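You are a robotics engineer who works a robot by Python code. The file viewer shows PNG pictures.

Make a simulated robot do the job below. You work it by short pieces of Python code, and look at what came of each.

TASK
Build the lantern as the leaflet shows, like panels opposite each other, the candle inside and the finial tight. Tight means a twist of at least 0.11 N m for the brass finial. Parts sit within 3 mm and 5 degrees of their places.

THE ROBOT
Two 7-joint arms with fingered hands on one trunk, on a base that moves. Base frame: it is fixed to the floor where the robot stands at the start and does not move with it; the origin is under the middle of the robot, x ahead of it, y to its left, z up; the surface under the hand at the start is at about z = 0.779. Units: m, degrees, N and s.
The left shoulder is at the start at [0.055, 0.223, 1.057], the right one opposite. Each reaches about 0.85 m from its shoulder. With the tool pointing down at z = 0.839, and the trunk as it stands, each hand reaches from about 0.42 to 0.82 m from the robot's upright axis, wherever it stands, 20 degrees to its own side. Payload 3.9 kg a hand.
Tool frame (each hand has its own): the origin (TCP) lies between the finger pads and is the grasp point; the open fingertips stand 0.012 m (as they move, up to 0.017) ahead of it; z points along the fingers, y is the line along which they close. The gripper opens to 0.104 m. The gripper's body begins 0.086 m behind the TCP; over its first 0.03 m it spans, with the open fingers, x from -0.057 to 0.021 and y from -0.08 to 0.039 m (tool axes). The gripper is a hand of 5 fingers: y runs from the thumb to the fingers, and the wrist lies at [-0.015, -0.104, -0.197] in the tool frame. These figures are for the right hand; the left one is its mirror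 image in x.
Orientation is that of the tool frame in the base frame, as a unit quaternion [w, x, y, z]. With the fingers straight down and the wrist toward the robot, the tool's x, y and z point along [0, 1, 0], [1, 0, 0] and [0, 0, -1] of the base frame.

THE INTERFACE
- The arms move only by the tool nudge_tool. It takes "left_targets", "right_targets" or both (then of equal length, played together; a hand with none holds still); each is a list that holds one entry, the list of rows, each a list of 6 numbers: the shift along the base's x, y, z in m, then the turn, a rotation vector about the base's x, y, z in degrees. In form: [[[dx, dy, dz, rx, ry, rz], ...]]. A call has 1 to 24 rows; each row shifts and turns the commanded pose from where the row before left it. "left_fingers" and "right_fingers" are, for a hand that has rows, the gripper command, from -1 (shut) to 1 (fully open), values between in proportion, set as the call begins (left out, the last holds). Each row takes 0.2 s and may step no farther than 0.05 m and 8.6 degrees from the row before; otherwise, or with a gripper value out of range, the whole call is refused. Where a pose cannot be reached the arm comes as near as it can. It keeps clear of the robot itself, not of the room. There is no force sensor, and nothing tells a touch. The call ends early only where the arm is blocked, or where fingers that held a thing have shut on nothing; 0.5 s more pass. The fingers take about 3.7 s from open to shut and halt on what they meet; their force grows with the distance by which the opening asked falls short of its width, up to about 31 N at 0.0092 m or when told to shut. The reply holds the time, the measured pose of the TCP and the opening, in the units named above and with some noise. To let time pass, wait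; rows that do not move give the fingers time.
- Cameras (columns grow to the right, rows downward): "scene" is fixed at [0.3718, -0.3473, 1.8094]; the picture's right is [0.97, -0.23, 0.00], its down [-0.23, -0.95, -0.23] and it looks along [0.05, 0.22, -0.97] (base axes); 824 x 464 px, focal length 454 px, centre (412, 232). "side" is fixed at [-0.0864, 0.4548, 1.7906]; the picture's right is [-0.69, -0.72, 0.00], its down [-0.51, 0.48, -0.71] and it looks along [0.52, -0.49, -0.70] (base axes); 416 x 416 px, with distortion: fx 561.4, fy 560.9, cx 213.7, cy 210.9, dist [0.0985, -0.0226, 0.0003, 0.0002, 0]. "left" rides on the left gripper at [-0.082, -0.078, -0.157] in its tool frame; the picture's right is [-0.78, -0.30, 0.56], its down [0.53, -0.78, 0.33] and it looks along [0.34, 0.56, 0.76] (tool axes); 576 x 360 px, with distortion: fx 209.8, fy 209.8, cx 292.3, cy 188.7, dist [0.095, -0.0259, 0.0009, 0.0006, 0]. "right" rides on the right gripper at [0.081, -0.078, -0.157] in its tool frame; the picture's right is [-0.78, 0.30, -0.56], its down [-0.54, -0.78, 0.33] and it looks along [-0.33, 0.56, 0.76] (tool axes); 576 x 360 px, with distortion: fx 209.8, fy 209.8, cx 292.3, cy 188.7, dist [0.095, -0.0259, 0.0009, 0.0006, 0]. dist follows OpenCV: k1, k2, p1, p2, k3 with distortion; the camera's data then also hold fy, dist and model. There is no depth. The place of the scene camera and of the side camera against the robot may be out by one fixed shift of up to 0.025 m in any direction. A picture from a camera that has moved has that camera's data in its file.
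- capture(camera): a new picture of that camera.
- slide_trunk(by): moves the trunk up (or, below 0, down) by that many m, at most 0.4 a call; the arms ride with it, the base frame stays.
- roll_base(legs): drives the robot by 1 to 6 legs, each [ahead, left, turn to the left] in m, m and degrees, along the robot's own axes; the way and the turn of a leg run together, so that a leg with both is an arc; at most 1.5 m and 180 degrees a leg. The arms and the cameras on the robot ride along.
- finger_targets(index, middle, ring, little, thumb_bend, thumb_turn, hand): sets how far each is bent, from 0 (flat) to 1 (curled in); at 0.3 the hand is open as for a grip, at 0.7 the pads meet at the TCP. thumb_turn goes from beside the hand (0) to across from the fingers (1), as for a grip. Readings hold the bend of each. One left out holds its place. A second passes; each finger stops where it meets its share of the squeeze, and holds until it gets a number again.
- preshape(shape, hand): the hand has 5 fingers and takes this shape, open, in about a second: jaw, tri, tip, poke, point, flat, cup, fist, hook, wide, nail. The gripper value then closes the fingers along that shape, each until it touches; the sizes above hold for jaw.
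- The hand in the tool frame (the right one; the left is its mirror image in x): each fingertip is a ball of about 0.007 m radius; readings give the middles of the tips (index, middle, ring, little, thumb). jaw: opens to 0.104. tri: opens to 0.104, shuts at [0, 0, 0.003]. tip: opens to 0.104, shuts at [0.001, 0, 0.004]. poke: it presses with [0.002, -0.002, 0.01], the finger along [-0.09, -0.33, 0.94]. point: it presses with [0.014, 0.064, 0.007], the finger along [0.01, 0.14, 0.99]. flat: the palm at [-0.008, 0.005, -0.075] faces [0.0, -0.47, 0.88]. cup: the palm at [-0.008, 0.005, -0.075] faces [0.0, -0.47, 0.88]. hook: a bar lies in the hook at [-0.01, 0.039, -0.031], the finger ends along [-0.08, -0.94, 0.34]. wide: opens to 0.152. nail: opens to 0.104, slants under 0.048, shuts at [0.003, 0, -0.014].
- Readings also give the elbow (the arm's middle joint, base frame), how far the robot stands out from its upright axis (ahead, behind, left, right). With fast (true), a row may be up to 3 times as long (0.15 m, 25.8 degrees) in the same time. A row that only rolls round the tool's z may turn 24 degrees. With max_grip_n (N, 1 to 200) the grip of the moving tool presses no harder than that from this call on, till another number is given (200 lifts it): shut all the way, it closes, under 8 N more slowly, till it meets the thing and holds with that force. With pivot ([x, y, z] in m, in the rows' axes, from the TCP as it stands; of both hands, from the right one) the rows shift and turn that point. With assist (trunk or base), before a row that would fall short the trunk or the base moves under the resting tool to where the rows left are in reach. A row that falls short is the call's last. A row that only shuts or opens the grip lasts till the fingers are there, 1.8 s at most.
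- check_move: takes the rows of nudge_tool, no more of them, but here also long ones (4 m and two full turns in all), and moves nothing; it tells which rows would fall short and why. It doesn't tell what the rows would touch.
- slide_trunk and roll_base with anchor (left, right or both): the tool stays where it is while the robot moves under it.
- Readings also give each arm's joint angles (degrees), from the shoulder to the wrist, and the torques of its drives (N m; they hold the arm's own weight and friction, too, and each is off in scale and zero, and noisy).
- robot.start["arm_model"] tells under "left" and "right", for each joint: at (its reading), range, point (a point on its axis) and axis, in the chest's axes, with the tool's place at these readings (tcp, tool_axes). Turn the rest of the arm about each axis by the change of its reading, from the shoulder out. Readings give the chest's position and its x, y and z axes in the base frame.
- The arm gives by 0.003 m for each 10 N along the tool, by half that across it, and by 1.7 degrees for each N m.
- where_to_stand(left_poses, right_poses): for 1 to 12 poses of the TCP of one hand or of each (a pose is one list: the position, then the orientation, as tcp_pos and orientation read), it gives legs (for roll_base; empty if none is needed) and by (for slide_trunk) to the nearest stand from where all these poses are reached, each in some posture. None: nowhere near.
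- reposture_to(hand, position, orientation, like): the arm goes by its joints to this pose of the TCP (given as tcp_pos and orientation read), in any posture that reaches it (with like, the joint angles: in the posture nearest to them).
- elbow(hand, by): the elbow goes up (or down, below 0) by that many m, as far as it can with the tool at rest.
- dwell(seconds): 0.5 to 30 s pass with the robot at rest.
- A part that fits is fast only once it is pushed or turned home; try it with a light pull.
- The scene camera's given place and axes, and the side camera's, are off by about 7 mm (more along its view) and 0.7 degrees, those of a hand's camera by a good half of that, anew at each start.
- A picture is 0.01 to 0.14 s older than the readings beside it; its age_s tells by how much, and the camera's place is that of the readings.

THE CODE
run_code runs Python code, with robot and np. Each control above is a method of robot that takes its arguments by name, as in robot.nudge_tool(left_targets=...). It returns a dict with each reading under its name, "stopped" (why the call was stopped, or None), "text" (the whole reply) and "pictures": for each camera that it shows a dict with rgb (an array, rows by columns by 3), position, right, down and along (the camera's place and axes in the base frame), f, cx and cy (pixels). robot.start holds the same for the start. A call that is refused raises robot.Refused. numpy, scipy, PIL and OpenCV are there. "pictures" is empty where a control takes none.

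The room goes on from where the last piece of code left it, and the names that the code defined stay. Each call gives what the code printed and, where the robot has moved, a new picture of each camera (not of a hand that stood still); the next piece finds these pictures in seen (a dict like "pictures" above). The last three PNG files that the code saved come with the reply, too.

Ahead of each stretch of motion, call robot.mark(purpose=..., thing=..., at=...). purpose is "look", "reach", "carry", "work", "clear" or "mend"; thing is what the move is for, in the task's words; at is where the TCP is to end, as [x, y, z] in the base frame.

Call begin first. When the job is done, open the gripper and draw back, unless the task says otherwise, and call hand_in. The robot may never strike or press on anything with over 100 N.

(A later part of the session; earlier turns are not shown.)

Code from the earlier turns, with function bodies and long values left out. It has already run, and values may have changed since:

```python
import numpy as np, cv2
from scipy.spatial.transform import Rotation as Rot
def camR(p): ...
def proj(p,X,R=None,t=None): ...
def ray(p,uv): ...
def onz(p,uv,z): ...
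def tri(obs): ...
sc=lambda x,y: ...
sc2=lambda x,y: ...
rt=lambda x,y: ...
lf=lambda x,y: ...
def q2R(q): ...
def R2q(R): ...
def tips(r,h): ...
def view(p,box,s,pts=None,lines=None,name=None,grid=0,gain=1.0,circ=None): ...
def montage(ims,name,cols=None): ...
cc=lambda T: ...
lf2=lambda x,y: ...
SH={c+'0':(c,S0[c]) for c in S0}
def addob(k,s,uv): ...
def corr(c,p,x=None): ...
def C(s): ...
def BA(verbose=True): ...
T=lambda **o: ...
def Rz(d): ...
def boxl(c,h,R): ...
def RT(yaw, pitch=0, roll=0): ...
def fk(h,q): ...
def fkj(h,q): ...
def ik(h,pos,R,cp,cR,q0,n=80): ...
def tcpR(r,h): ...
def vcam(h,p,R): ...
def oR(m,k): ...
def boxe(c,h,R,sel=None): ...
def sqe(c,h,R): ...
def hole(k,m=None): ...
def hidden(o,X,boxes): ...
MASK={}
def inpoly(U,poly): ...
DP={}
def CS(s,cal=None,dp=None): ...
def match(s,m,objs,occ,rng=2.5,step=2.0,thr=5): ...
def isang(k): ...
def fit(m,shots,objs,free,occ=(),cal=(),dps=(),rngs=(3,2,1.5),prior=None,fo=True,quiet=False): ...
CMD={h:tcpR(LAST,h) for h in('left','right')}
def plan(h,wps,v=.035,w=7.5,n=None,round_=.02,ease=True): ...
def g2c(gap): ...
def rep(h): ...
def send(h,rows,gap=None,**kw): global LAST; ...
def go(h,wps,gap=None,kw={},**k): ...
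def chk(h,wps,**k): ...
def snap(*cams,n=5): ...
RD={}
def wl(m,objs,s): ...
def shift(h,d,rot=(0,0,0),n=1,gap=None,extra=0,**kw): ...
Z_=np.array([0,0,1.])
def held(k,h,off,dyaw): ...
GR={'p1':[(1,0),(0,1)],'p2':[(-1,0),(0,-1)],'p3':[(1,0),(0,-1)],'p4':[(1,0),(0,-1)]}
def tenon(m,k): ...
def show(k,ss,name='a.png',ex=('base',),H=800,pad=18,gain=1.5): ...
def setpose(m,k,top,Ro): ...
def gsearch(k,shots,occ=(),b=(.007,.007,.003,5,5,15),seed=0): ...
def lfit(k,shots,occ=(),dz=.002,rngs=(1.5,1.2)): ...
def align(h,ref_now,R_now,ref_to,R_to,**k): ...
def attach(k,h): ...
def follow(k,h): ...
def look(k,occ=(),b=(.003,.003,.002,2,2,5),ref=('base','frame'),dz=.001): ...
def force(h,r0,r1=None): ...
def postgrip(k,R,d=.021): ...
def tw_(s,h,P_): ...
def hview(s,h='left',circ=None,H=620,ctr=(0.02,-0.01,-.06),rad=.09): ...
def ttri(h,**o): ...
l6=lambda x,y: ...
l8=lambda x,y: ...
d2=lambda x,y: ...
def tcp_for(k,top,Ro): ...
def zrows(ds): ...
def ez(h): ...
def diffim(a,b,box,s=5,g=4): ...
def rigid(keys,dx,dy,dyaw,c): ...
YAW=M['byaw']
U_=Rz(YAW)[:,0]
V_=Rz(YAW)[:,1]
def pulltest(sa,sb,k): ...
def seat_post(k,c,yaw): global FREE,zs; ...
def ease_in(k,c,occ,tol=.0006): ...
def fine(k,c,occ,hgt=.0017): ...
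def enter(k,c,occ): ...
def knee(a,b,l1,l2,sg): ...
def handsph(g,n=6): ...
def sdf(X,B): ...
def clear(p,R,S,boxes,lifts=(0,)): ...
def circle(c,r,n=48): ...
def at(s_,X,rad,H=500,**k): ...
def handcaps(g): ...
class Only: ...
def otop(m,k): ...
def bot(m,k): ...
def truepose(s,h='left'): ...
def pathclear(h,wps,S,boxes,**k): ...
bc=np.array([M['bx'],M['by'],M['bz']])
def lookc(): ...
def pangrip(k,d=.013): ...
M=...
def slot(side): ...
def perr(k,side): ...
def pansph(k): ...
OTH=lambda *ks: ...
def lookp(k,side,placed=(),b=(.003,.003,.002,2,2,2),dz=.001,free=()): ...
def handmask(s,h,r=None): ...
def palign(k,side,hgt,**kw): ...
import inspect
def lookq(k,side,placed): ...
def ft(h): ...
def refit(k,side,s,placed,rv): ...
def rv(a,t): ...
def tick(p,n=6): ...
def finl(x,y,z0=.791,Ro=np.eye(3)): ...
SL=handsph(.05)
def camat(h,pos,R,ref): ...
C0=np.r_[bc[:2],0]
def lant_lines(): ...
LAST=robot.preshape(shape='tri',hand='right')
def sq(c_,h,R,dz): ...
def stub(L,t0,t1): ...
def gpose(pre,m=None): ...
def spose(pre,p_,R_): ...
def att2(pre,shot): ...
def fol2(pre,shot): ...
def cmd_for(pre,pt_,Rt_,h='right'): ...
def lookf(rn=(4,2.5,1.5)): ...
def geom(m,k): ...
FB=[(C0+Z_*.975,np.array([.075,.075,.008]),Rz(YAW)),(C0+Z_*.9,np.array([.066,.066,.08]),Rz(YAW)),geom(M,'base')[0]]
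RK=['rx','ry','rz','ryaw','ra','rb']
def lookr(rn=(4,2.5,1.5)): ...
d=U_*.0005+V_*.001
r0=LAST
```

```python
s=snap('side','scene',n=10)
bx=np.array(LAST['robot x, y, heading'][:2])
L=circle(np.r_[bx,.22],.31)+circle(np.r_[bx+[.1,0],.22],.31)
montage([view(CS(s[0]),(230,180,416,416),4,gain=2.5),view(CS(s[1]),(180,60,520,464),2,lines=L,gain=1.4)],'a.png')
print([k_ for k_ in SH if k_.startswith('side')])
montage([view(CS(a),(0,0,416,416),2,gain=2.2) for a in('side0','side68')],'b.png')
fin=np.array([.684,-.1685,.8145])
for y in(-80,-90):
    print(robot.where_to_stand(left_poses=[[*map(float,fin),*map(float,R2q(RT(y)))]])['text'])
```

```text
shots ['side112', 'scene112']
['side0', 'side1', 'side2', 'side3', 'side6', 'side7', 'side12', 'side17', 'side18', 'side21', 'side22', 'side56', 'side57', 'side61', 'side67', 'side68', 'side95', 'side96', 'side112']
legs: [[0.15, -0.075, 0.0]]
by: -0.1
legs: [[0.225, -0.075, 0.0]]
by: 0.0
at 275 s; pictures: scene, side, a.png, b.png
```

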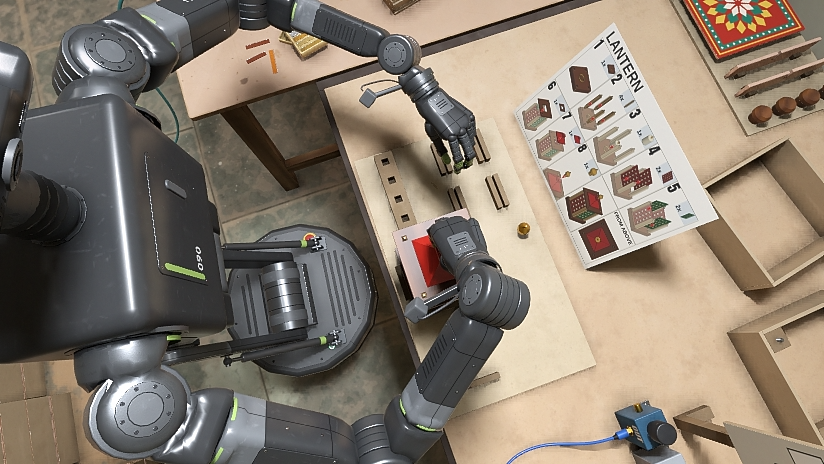

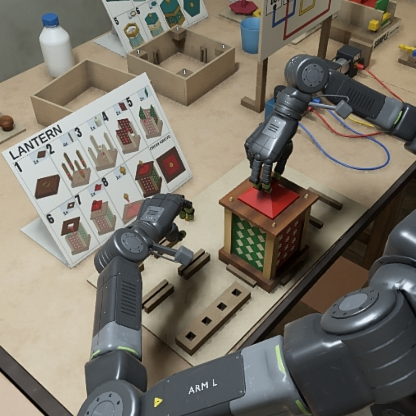

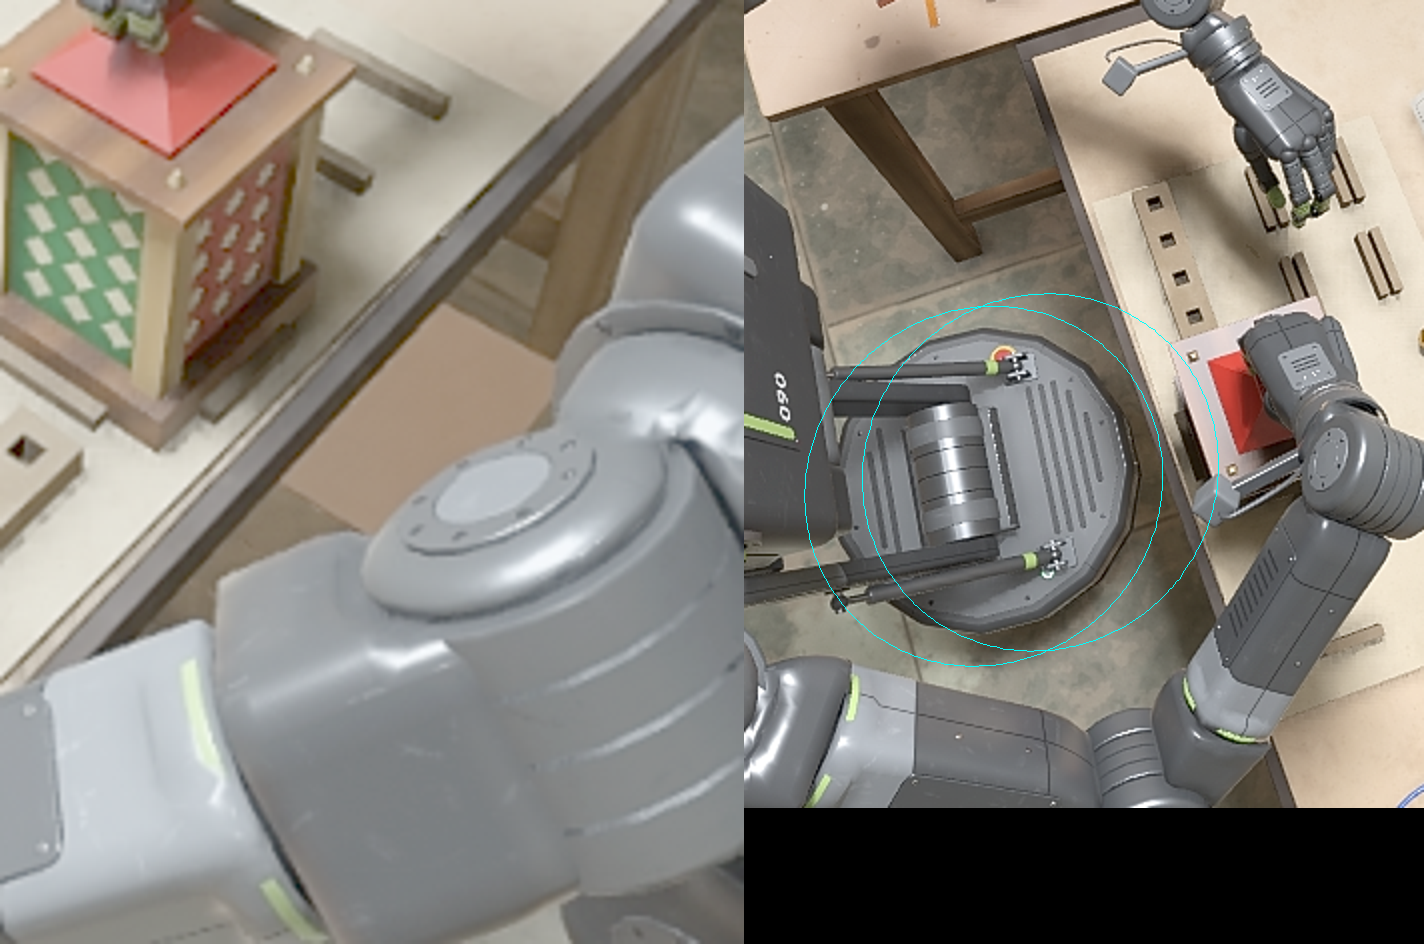

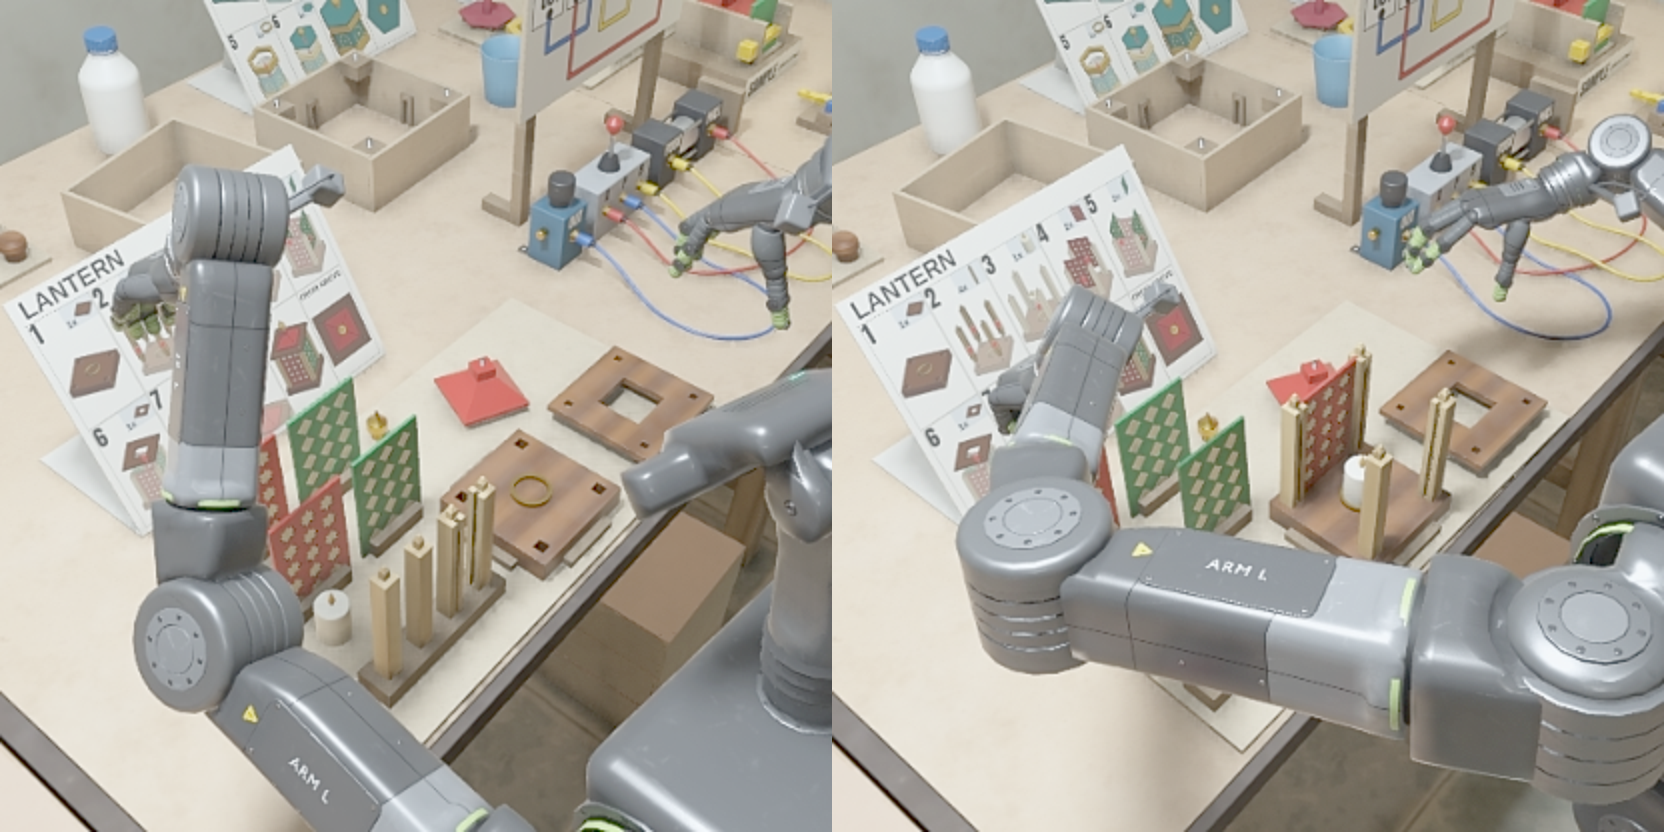

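```python
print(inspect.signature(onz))
c0=CS('side0')
for uv in((325,355),(275,335),(230,380),(260,350)): print(uv,onz(c0,uv,0.))
print('edge',onz(c0,(300,292),.779),onz(c0,(230,362),.779))
cp=np.array(LAST['chest position']); cR=np.array(LAST['chest axes']).T
FB2=FB+[(C0+Z_*.995,np.array([.035,.035,.015]),Rz(YAW)),(C0+Z_*1.02,np.array([.013,.013,.02]),Rz(YAW))]
for y in(-75,-80,-85,-90):
    R=RT(y); out=[]
    for dc in((.1,0,0),(.12,0,0),(.12,-.03,0),(.14,0,0),(.14,-.03,0)):
        q,er=ik('left',fin,R,cp+dc,cR,LAST['left_joint angles']); out.append((int(er),int(q[3])))
    print(y,'clear',int(1000*clear(fin,R,SL,FB2)),out,q.round(0))
dc=np.array([.13,-.02,0]); top=C0+Z_*1.055
for sg in(1,-1):
    q=LAST['left_joint angles']
    for y in np.arange(0,200,20)*sg-80:
        q,er=ik('left',top,RT(y),cp+dc,cR,q); print(y,int(er),q.round(0))
        if er>5: break
def lant_lines():
    return [(a,b) for k_ in ['base',*GR,'frame','roof2'] for a,b,_ in geom(M,k_)[1]]+finl(*bc[:2],1.045)
ims=[]
for (u,v,z,y,pi,ro) in((.085,-.17,.985,68,-36,10),(.09,-.14,1.0,70,-40,10),(.11,-.13,1.0,75,-40,10)):
    P_=C0+U_*u+V_*v+Z_*z; R=RT(y,pi,ro); cm=camat('right',P_,R,'right111'); cm['rgb']=cm['rgb']//2
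    q,er=ik('right',P_,R,cp+dc,cR,LAST['right_joint angles']); print(P_,cm['position'],int(er),q.round(0),int(1000*clear(P_,R,handsph(.04)*[-1,1,1,1],FB2)))
    ims.append(view(cm,(0,0,576,360),1,lines=lant_lines()))
montage(ims,'a.png')
```

```text
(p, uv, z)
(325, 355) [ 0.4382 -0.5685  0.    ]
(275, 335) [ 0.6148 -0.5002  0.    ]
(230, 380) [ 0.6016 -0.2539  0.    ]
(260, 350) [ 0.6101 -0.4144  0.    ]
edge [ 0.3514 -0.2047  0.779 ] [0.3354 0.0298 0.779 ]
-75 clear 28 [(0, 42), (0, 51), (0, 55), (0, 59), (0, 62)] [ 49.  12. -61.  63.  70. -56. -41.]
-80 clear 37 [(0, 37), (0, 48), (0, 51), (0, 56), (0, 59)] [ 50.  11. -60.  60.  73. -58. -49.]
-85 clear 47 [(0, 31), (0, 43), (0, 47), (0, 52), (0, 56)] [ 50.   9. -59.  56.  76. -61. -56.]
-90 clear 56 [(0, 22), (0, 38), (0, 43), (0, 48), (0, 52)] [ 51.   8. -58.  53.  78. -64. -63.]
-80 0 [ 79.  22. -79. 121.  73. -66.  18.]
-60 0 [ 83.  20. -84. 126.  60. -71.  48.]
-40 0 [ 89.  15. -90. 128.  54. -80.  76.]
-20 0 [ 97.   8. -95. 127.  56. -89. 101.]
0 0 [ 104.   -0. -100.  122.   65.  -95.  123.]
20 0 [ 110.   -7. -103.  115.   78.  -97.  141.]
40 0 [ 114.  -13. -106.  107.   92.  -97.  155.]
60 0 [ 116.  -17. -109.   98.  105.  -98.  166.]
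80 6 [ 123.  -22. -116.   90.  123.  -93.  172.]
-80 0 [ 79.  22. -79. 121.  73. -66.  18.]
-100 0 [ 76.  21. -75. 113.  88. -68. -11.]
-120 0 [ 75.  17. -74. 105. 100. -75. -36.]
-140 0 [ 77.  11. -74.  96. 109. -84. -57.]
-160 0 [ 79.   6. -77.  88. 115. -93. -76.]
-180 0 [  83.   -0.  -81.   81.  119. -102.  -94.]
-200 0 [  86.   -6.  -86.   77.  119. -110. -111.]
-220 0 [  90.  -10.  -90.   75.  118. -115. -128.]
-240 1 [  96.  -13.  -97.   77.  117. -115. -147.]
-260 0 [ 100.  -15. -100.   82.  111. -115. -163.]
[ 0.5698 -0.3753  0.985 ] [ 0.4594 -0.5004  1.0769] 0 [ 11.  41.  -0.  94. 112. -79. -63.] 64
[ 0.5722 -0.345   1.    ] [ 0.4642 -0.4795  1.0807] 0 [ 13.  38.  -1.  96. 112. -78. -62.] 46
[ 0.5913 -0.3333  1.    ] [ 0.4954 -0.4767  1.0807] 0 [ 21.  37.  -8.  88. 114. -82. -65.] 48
at 275 s; pictures: a.png
```

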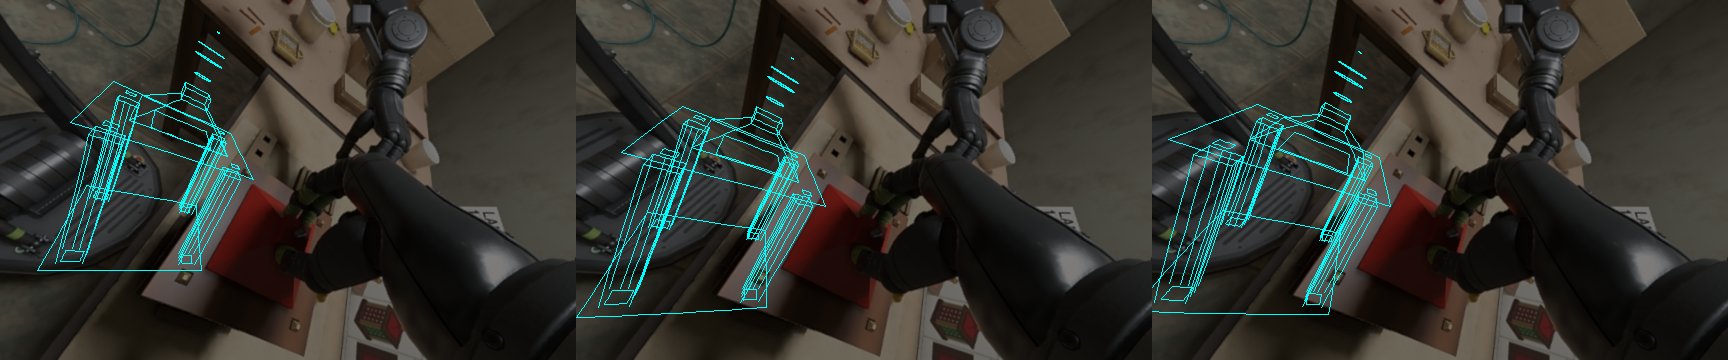

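```python
PR=C0+U_*.10-V_*.145+Z_*.997; RR_=RT(72,-37,10); PR0=PR-[.12,0,0]
p=CMD['right'][0]+Z_*.003
wps=[(p+Z_*.055,None),(np.r_[PR0[:2]+V_[:2]*.02,1.06],RT(78,-27,7)),(PR0,RR_)]
SR=handsph(.042)*[-1,1,1,1]
pathclear('right',wps,SR,FB2,v=.03,round_=.025); r=chk('right',wps,v=.03,round_=.025)
print([int(1000*clear(PR0+[x,0,0],RR_,SR,FB2)) for x in np.linspace(0,.12,7)],[int(1000*clear(CMD['left'][0]+[x,0,0],CMD['left'][1],handsph(.022),FB2)) for x in np.linspace(0,.12,7)])
cs=CS('scene112'); print('chest front',onz(cs,(226,325),.9),onz(cs,(226,325),1.1),'leaflet',onz(cs,(585,268),.78),onz(cs,(517,112),.78))
assert 'every row' in r['text']
robot.mark(purpose='clear',thing='roof',at=[float(a) for a in PR0])
send('right',zrows([.003]))
send('right',[[0.]*6],gap=.042)
go('right',wps,v=.03,round_=.025)
s=snap('left','right',n=6); DP[s[0]]=DP['left105'].copy(); handmask(s[0],'right')
fit(M,s,['base','frame',*GR],[],occ=['roof','roof2','r1','g1','g2','r2'],dps=s,rngs=(3,2,1.5),quiet=True)
M.update(fit(M,s,['roof2'],RK,rngs=(2,1.5)))
montage([at(a,C0+Z_*.99,.1,H=900,lines=wl(M,['frame','roof2'],a),gain=1.3) for a in s],'a.png')
print(LAST['left_elbow'],LAST['right_elbow'])
```

```text
clearance mm [3, 5, 23, 25, 25, 36, 56, 65, 52, 40, 36]
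11 every row is in reach
right fingertips at the last pose, as now bent (base frame): [[0.457, -0.332, 1.005], [0.474, -0.336, 1.003], [0.484, -0.398, 1.042], [0.495, -0.403, 1.045], [0.457, -0.362, 0.983]]
[36, 37, 39, 40, 42, 43, 50] [68, 71, 79, 90, 104, 119, 136]
chest front [ 0.0312 -0.2313  0.9   ] [ 0.1064 -0.2553  1.1   ] leaflet [ 0.8038 -0.2859  0.78  ] [0.7654 0.1268 0.78  ]
right t 275.4 tcp [ 0.4695 -0.2117  1.0252] err mm [-0.7 -1.2  1.6] rot [-0.12  0.06  0.08] gap 0.0211 stopped None
   q [52.3, 30.2, -40.4, 97.7, 86.0, -91.1, -43.0] tq [12.5, 2.04, 5.79, 3.0, 0.33, 0.27, 0.07]
right t 277.2 tcp [ 0.4682 -0.212   1.0231] err mm [-2.  -1.5 -0.5] rot [-0.12  0.06  0.08] gap 0.0418 stopped None
   q [52.1, 30.3, -40.4, 97.8, 85.9, -91.1, -43.0] tq [13.12, 1.94, 6.46, 3.49, 0.49, 0.46, 0.03]
right t 280.3 tcp [ 0.4617 -0.3484  0.9984] err mm [-0.9  0.7  1.4] rot [-0.24  0.1   0.1 ] gap 0.0418 stopped None
   q [19.6, 42.5, -7.2, 89.1, 115.0, -80.2, -64.3] tq [9.33, 8.3, 5.76, 4.26, 1.04, 0.21, 0.08]
shots ['left113', 'right113']
{'left113': (150, 0.11), 'right113': (121, 0.23)}
rx 470.7±0.1; ry -212.5±0.3; rz 984.6±0.1; ryaw 4.45±0.19; ra 0.41±0.18; rb 0.16±0.16
[0.2284, 0.3265, 1.0951] [0.1516, -0.562, 1.0309]
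at 280 s; pictures: scene, right, side, a.png
```

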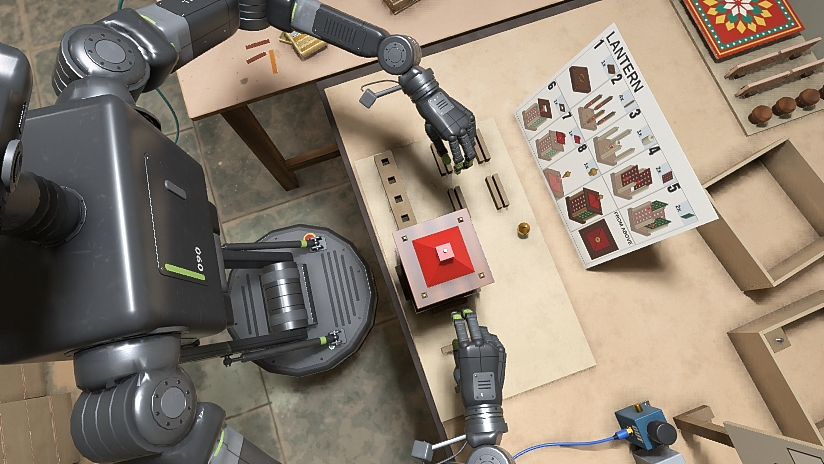

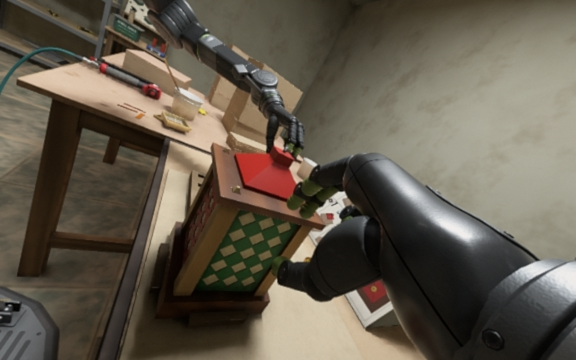

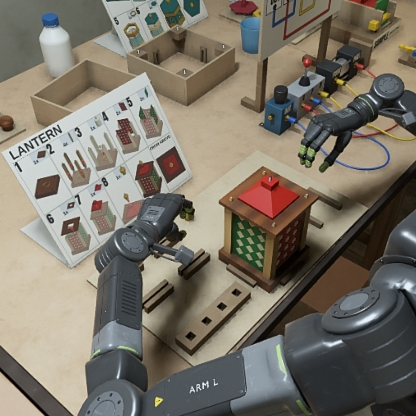

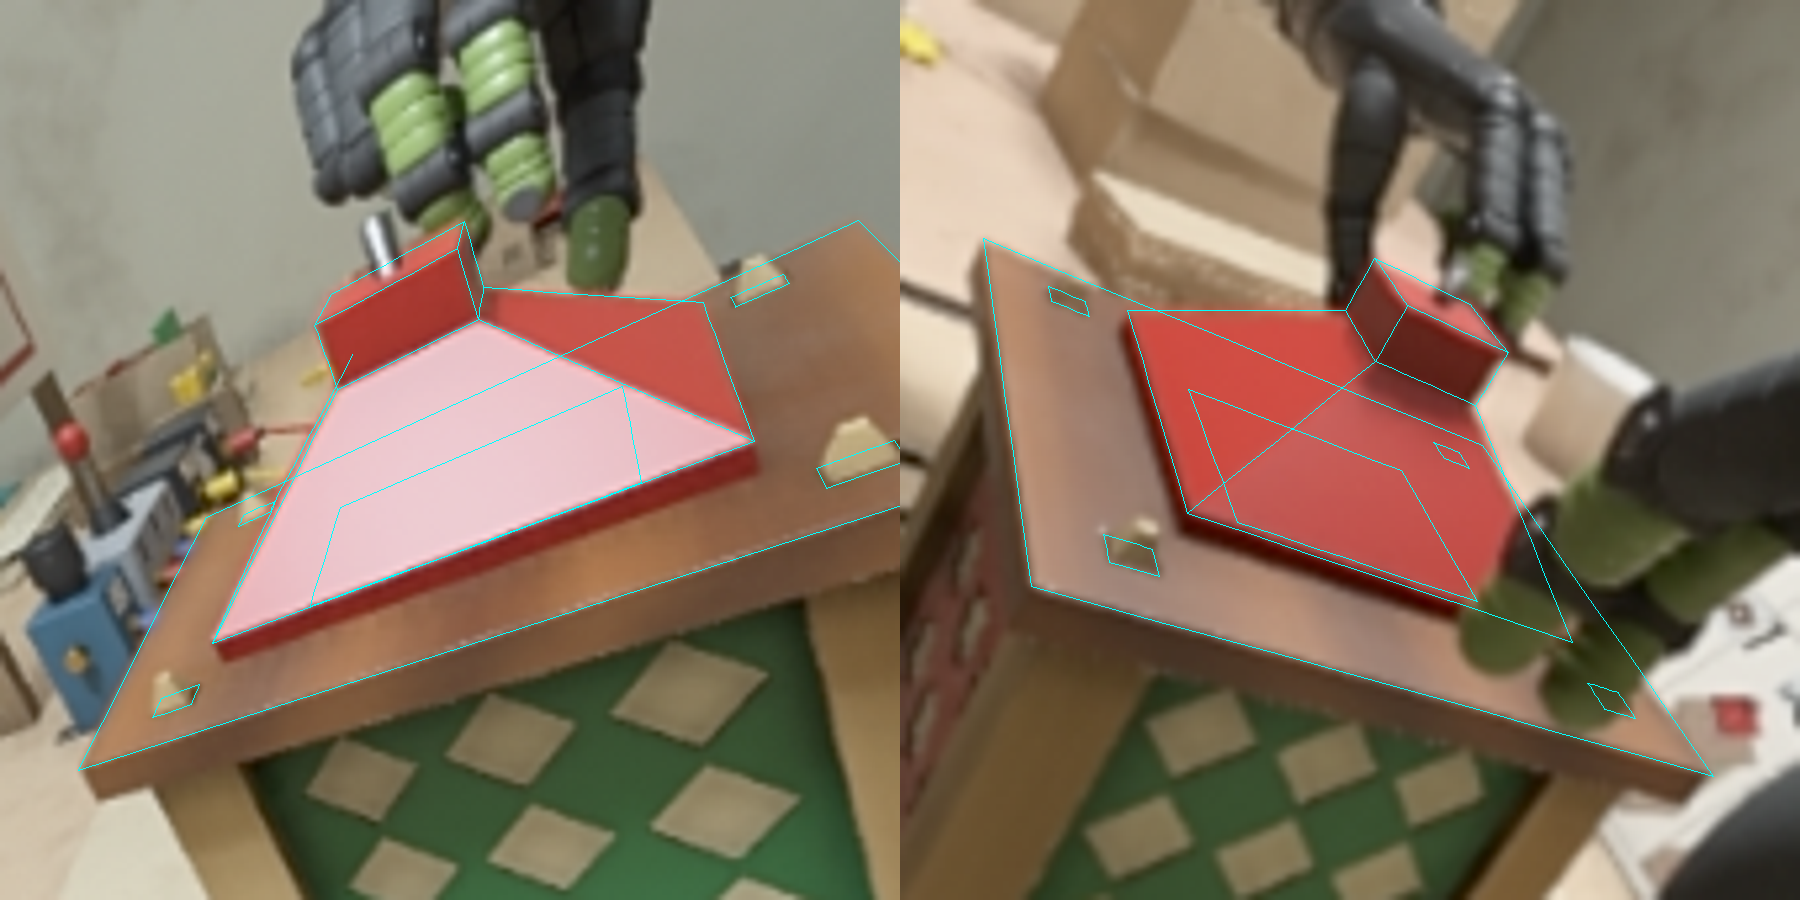

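```python
_geom10=geom
def geom(m,k):
    if k!='k': return _geom10(m,k)
    o,R=gpose('k',m); z=R[:,2]; E=[]; r=m['kr']
    for a in np.arange(12)*np.pi/6:
        n=R@[np.cos(a),np.sin(a),0]; t=np.cross(z,n)*.0036
        for h_,rr,ns in((m['kz2'],r,[z*.8+n*.6,n]),(m['kz1'],r,[n]),(0,m['ks'],[n] if m.get('kbot') else [-z*0])):
            c_=o+z*h_+n*rr*.99; E.append((c_-t*rr/r,c_+t*rr/r,ns))
    return (o+z*(m['kz1']+m['kz2'])/2,np.array([r*.9,r*.9,.005]),R),E
M.update(kx=.684,ky=-.1685,kz=.791,kyaw=0.,ka=0.,kb=0.,kr=.013,kz1=.015,kz2=.025,ks=.008)
sh=['left86','left85','left76','left83','left69','right105','right106','right107','right98','right100']
DP['left86']=DP['left85']; DP['left69']=DP['left68']
M.update(fit(M,sh,['k'],['kx','ky','kr','kz1','kz2'],rngs=(2,1.5,1.2)))
def finl2(tip=.042):
    o,R=gpose('k'); L=circle(np.zeros(3),M['ks'])+circle(Z_*M['kz1'],M['kr'])+circle(Z_*M['kz2'],M['kr'])+circle(Z_*tip,.001,8)
    return [(o+R@a,o+R@b) for a,b in L]
fin=gpose('k')[0]+Z_*.02
montage([at(a,fin,.03,H=450,gain=1.3,lines=finl2()) for a in ('left86','left76','left83','right88')],'a.png')
montage([at(a,fin,.03,H=450,gain=1.3,lines=finl2()) for a in ('right105','right107','right98','right100')],'b.png')
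montage([at(a,fin,.03,H=450,gain=1.3) for a in ('right105','right107','right98','right100')],'c.png')
```

```text
{'left86': (20, 0.6), 'left85': (22, 0.11), 'left76': (24, 0.3), 'left83': (12, 0.1), 'left69': (44, 0.25), 'right105': (17, 0.22), 'right106': (21, 0.11), 'right107': (21, 0.24), 'right98': (6, 0.41), 'right100': (2, 0.91)}
kx 684.7±0.1; ky -169.0±0.1; kr 13.2±0.1; kz1 13.0±0.3; kz2 24.3±0.2
at 280 s; pictures: a.png, b.png, c.png
```

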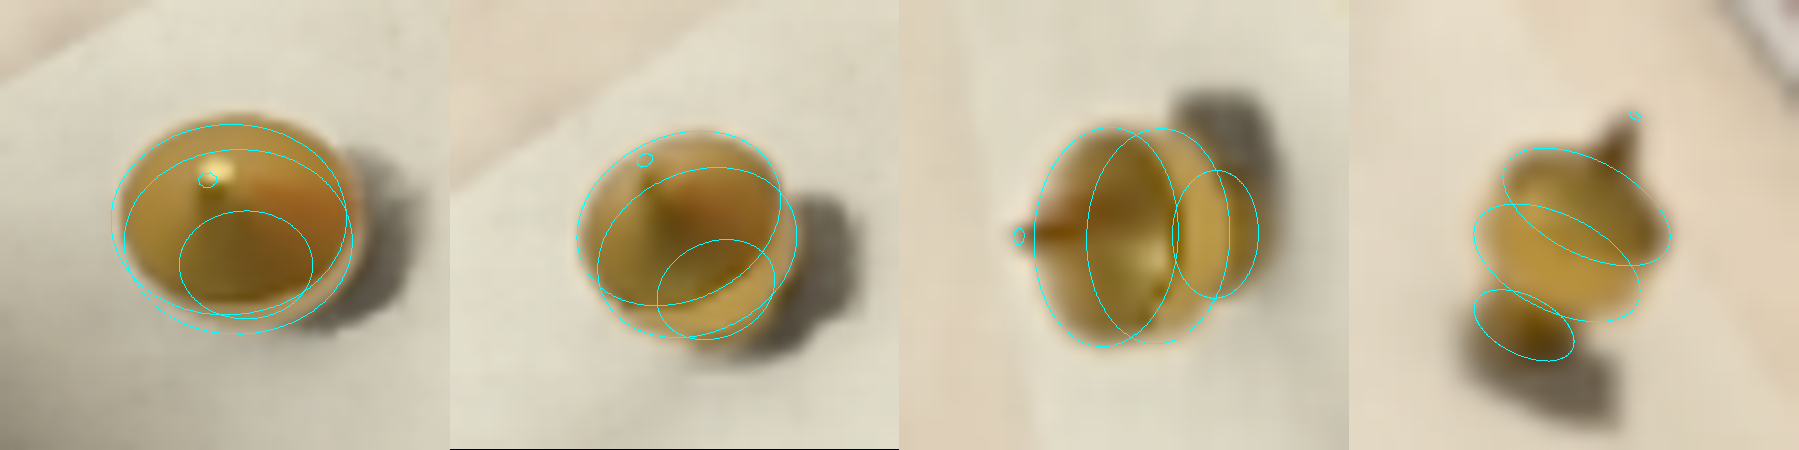

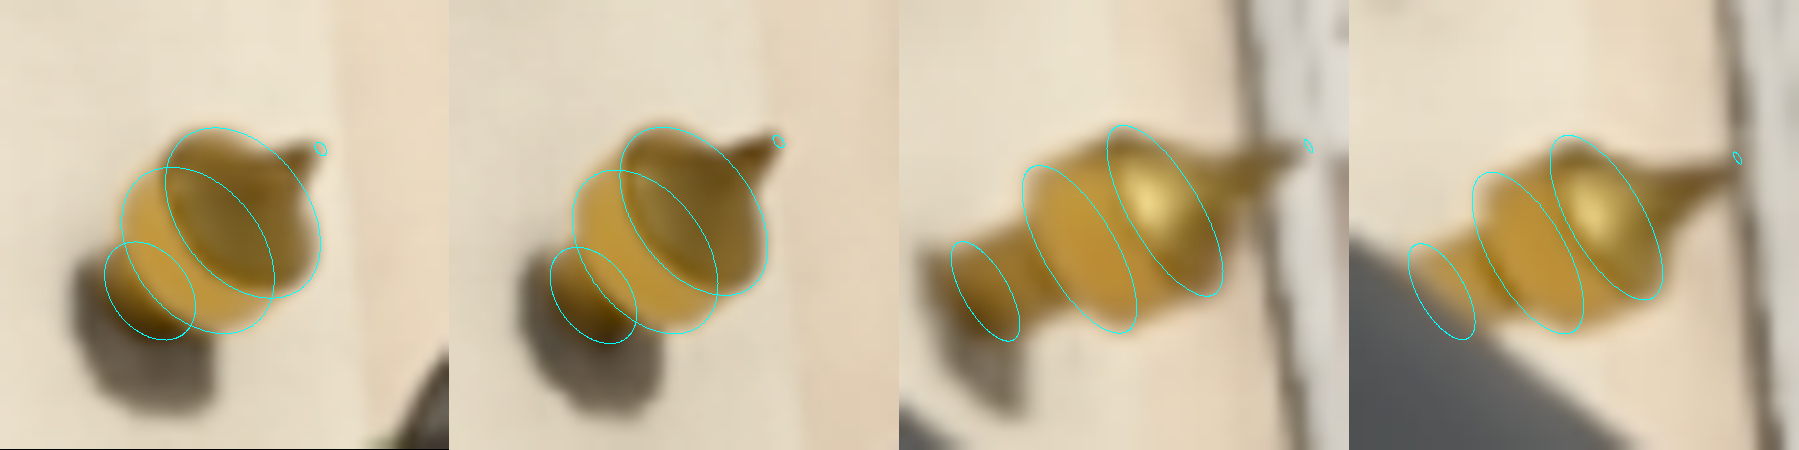

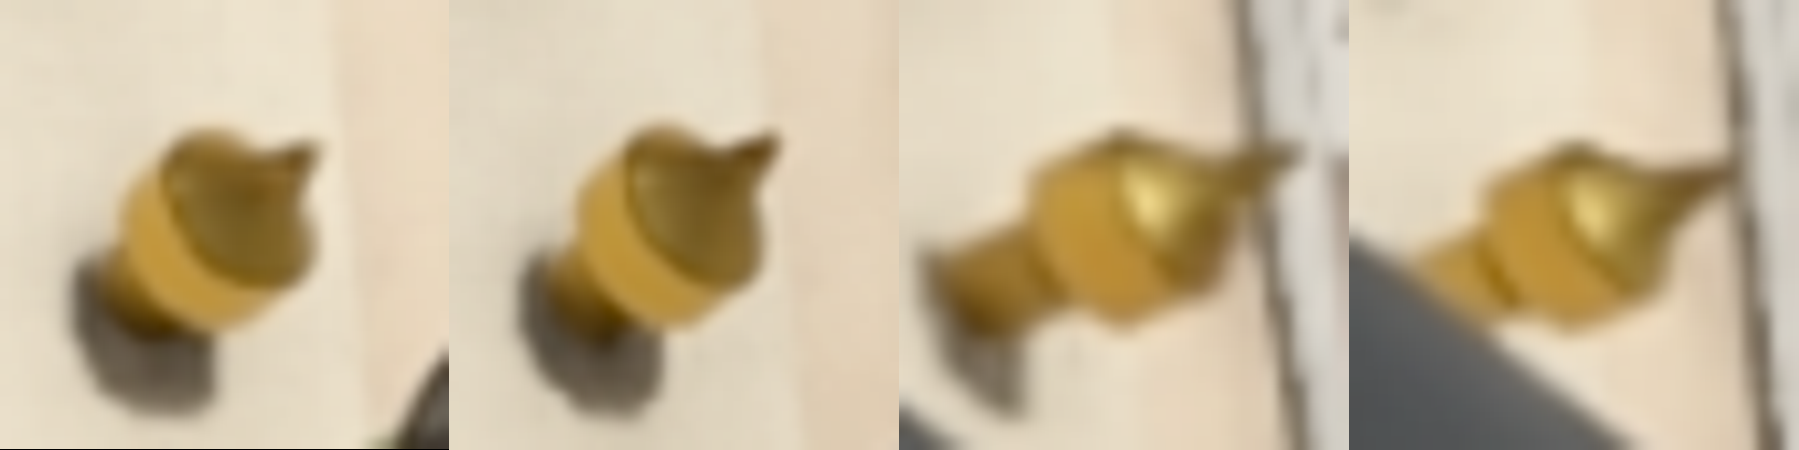

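```python
M['kr']=.013
pg=np.array([M['kx'],M['ky'],.814]); Rg=RT(-85,-1)
robot.mark(purpose='reach',thing='finial',at=[float(a) for a in pg])
B0=LAST
LAST=robot.roll_base(legs=[[.12,0,0]])
print(LAST['stopped'],LAST['robot x, y, heading'],B0['robot x, y, heading'],LAST['chest position'])
for h in('left','right'):
    a0,a1=np.array(B0['robot x, y, heading']),np.array(LAST['robot x, y, heading']); D=Rz(a1[2]-a0[2])
    CMD[h]=(np.r_[a1[:2],0]+D@(CMD[h][0]-np.r_[a0[:2],0]),D@CMD[h][1]); rep(h)
wps=[(pg+Z_*.14+V_*.01,Rg),(pg+Z_*.05,Rg)]
pathclear('left',wps+[(pg,Rg)],handsph(.045),FB2,v=.03,round_=.03); r=chk('left',wps+[(pg,Rg)],v=.03,round_=.03)
```

```text
None [0.1569, -0.119, -0.3] [0.0382, -0.1235, 0.2] [0.1322, -0.1214, 1.2555]
left t 282.1 tcp [ 0.6605 -0.0366  0.9734] err mm [ 0.7 -0.1 -1.6] rot [-0.36 -0.03  1.03] gap 0.0221 stopped None
   q [46.4, 45.9, -58.2, 92.6, 114.1, -32.7, -49.0] tq [14.94, 3.12, 6.85, 1.49, 0.0, 0.18, -0.2]
right t 282.1 tcp [ 0.5818 -0.3483  0.9984] err mm [2.5 0.  1.4] rot [-0.24  0.1   0.6 ] gap 0.0418 stopped None
   q [19.5, 42.5, -7.2, 89.2, 115.0, -80.1, -64.2] tq [8.46, 9.26, 5.94, 4.78, 1.14, 0.3, 0.02]
clearance mm [132, 127, 124, 123, 119, 119, 112, 89, 67, 53, 48, 48]
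12 every row is in reach
left fingertips at the last pose, as now bent (base frame): [[0.678, -0.188, 0.809], [0.695, -0.186, 0.809], [0.708, -0.158, 0.868], [0.72, -0.156, 0.875], [0.683, -0.15, 0.809]]
at 282 s; pictures: scene, right, left, side
```

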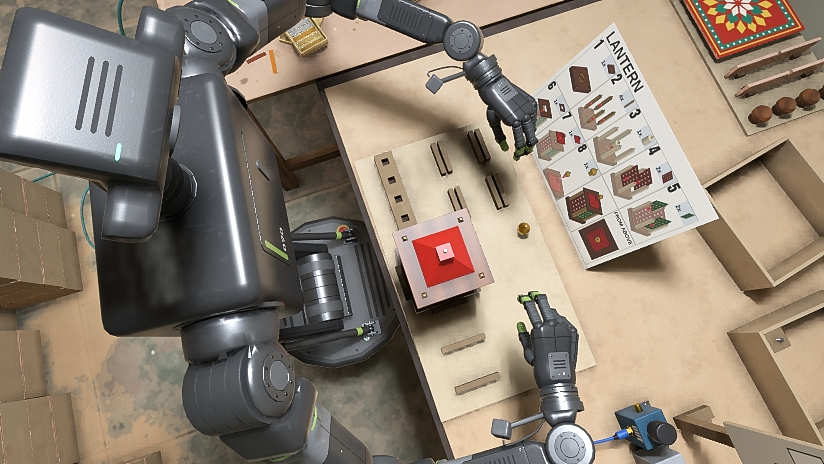

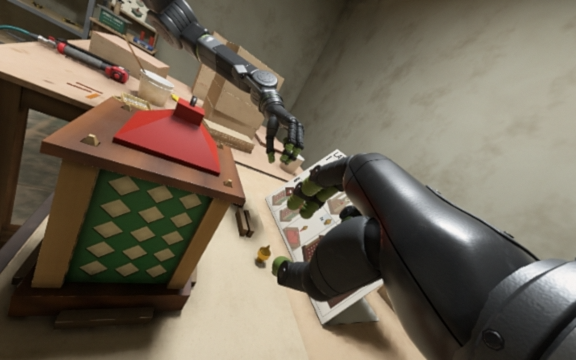

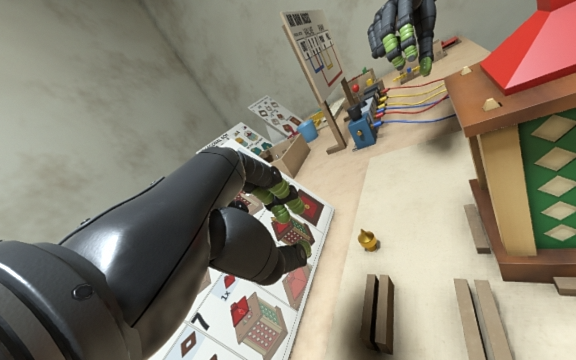

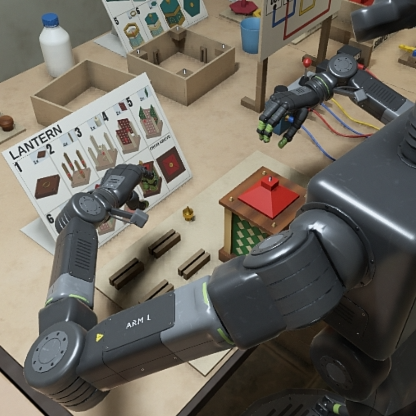

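```python
for h in('left','right'):
    CMD[h]=(np.r_[a0[:2],0]+D.T@(CMD[h][0]-np.r_[a1[:2],0])+[.12,0,0],D.T@CMD[h][1]); rep(h)
wps=[(pg+Z_*.14+V_*.01,Rg),(pg+Z_*.045,Rg)]
go('left',wps,gap=.044,v=.03,round_=.03); ft('left')
LAN=['base','frame','roof2',*GR]; PAN=['r1','g1','g2','r2']
s=snap('left','right',n=6); handmask(s[1],'left')
fit(M,s,LAN+['k'],[],occ=PAN,dps=s,rngs=(4,3,2,1.5))
M2=fit(M,s,['k'],['kx','ky'],rngs=(2,1.5)); 
tp,tR=truepose(s[0],'left'); print('true tcp rel',((tp-gpose('k',M2)[0])*1000).round(1),np.degrees(Rot.from_matrix(Rg.T@tR).as_rotvec()))
montage([at(a,fin+Z_*.02,.07,H=900,gain=1.3,lines=finl2()) for a in s],'a.png')
```

```text
left t 282.1 tcp [ 0.6605 -0.0366  0.9734] err mm [ 0.2 -0.  -1.6] rot [-0.36 -0.03  0.53] gap 0.0221 stopped None
   q [46.4, 45.9, -58.2, 92.6, 114.1, -32.7, -49.0] tq [14.94, 3.12, 6.85, 1.49, 0.0, 0.18, -0.2]
right t 282.1 tcp [ 0.5818 -0.3483  0.9984] err mm [-0.8  0.8  1.4] rot [-0.24  0.1   0.1 ] gap 0.0418 stopped None
   q [19.5, 42.5, -7.2, 89.2, 115.0, -80.1, -64.2] tq [8.46, 9.26, 5.94, 4.78, 1.14, 0.3, 0.02]
left t 284.8 tcp [ 0.6844 -0.1668  0.8573] err mm [-0.3  2.2 -1.7] rot [-0.48 -0.32  0.5 ] gap 0.0429 stopped None
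   q [64.1, 9.9, -79.6, 54.7, 95.7, -52.2, -52.6] tq [18.68, -2.65, 5.35, 0.56, 0.0, 0.04, -0.23]
0.0429 [[-9.4, 29.6, 4.2], [9.6, 28.9, 4.2], [25.4, -7.5, -55.0], [36.6, -8.0, -61.9], [0.4, -29.7, 3.7]]
shots ['left114', 'right114']
{'left114': (393, 0.12), 'right114': (749, 0.16)}

left114 [ 0.1479 -1.0966  0.3231] [ 0.1485  0.1148 -0.1198]
right114 [ 0.9526  1.1557 -0.9023] [-0.0798  0.0616 -0.0839]
{'left114': (4, 0.13), 'right114': (5, 0.29)}
kx 685.1±0.7; ky -168.9±0.9
true tcp rel [-1.8  0.7 66.2] [-0.5978  0.0837 -0.4683]
at 285 s; pictures: scene, left, side, a.png
```

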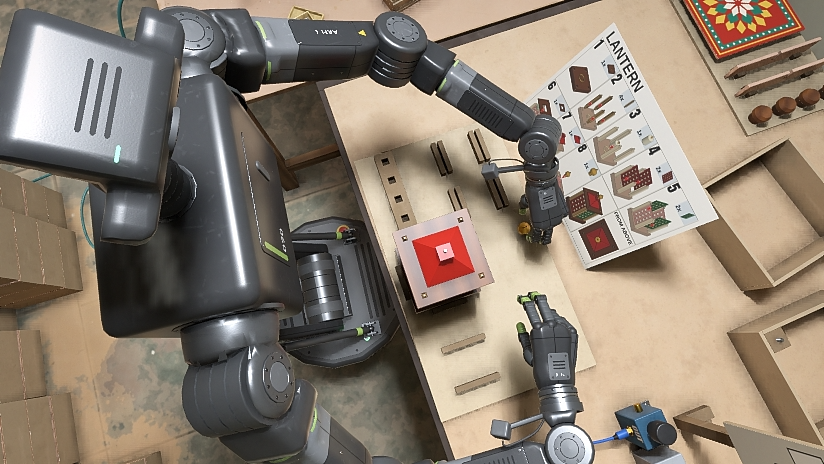

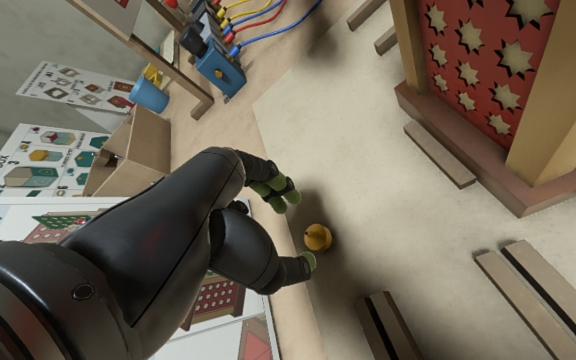

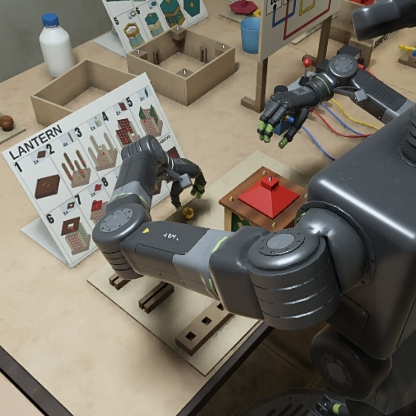

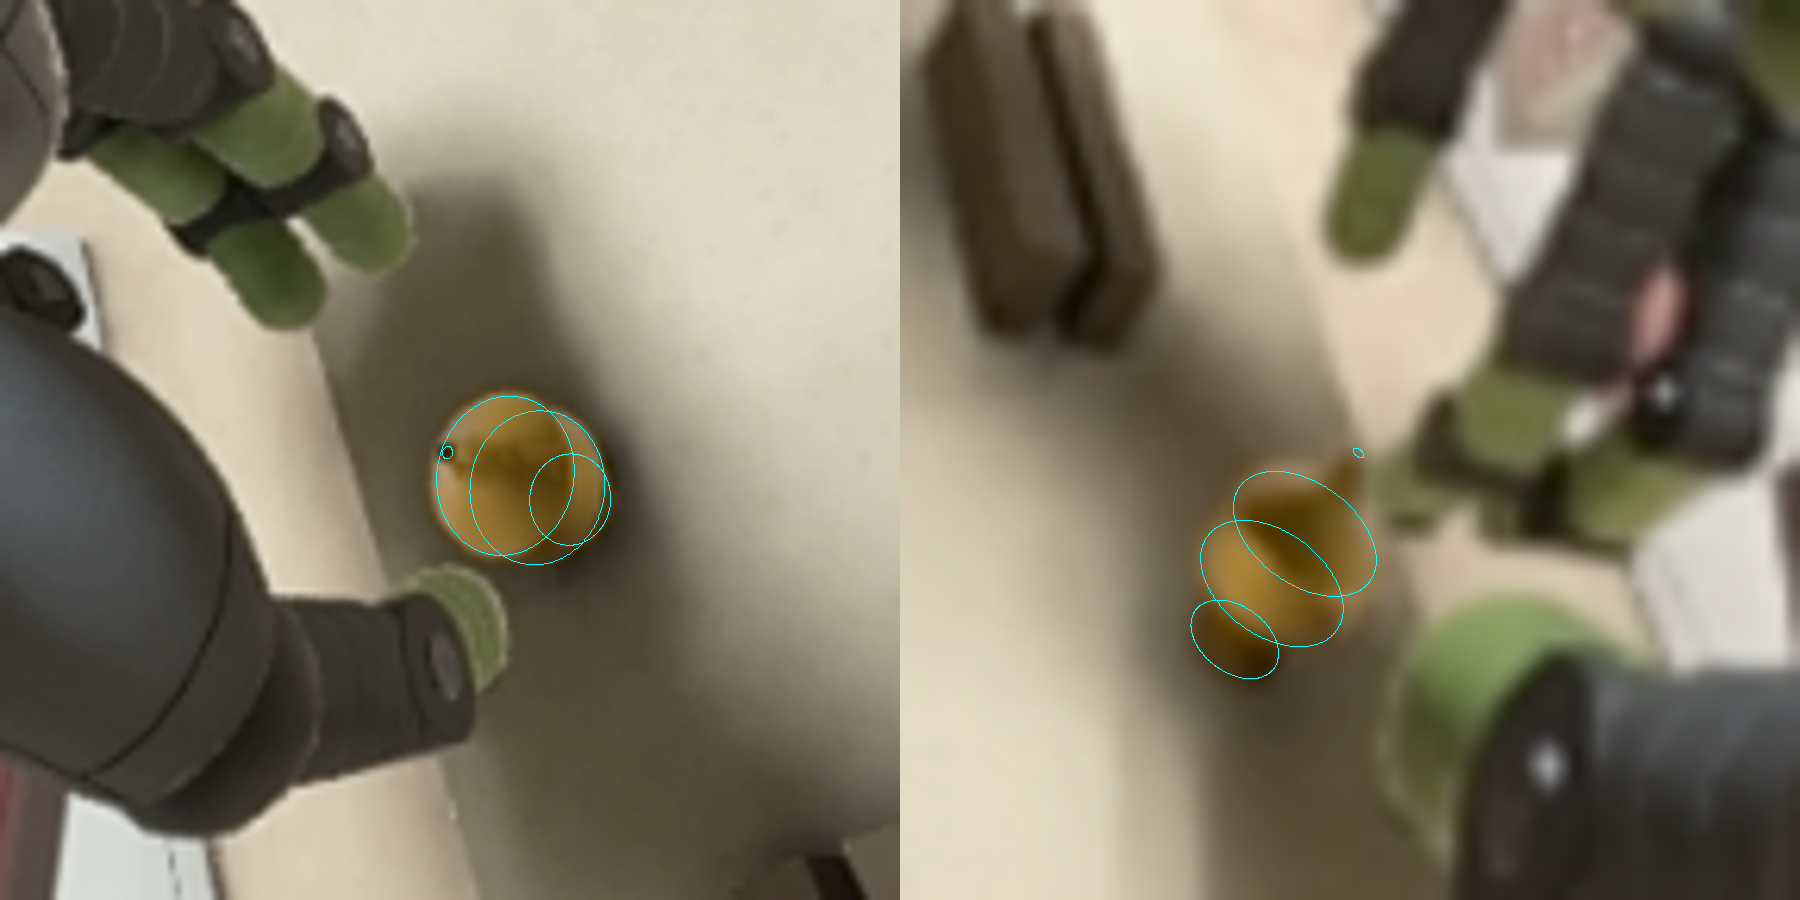

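```python
pg2=CMD['left'][0]+[.0013,-.0004,-.044]
go('left',[(pg2,Rg)],v=.012,gap=.038)
def ownmask(shot):
    r_=RD[int(''.join(ch for ch in shot if ch.isdigit()))]; tp,tR=truepose(shot,'left'); cam=CS(shot); Ft=np.array(r_['left_fingertips'])
    polys=[[(250,150),(238,143),(200,143),(0,235),(0,360),(175,360),(214,280),(262,285),(275,250),(255,222),(236,202)]]
    for f_,k_ in((Ft[0],[0,.022,-.022]),(Ft[1],[0,.022,-.022]),(Ft[4],[-.003,-.012,-.03])):
        X=[tp+tR@(c_+d_*.0075) for c_ in(f_,f_+k_) for d_ in Rot.random(40,random_state=1).apply([0,0,1])]
        polys.append(cv2.convexHull(np.round(proj(cam,np.array(X))-.5).astype(np.int32))[:,0].tolist())
    MASK[shot]=polys
s=snap('left','right',n=8); handmask(s[1],'left'); DP[s[0]]=DP['left114'].copy(); DP[s[1]]=DP['right114'].copy(); ownmask(s[0])
M2=fit(M,s[:1],['k'],['kx','ky'],rngs=(2,1.5)); M.update(M2)
tp,tR=truepose(s[0],'left'); print('finial bottom in tool',((gpose('k',M2)[0]+Z_*.0185-tp)@tR*1000).round(1),np.degrees(Rot.from_matrix(Rg.T@tR).as_rotvec())); ft('left')
montage([at(a,fin+Z_*.005,.05,H=900,gain=1.5,lines=finl2()) for a in s],'a.png')
```

```text
left t 286.5 tcp [ 0.6846 -0.1687  0.8142] err mm [-1.4  0.7 -0.8] rot [-0.48 -0.32  0.5 ] gap 0.0398 stopped None
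   q [60.1, 6.1, -78.1, 46.3, 96.1, -50.6, -59.9] tq [18.38, -2.82, 4.88, 0.72, 0.05, 0.01, -0.2]
shots ['left115', 'right115']
{'left115': (12, 0.33)}
kx 685.1±0.4; ky -169.1±0.5
finial bottom in tool [ 1.7 -1.   4.6] [-0.5978  0.0836 -0.4688]
0.0398 [[-9.2, 26.0, 2.9], [9.5, 27.3, 3.4], [25.4, -7.5, -55.0], [36.0, -7.8, -60.9], [0.1, -27.0, 2.7]]
at 287 s; pictures: scene, left, side, a.png
```

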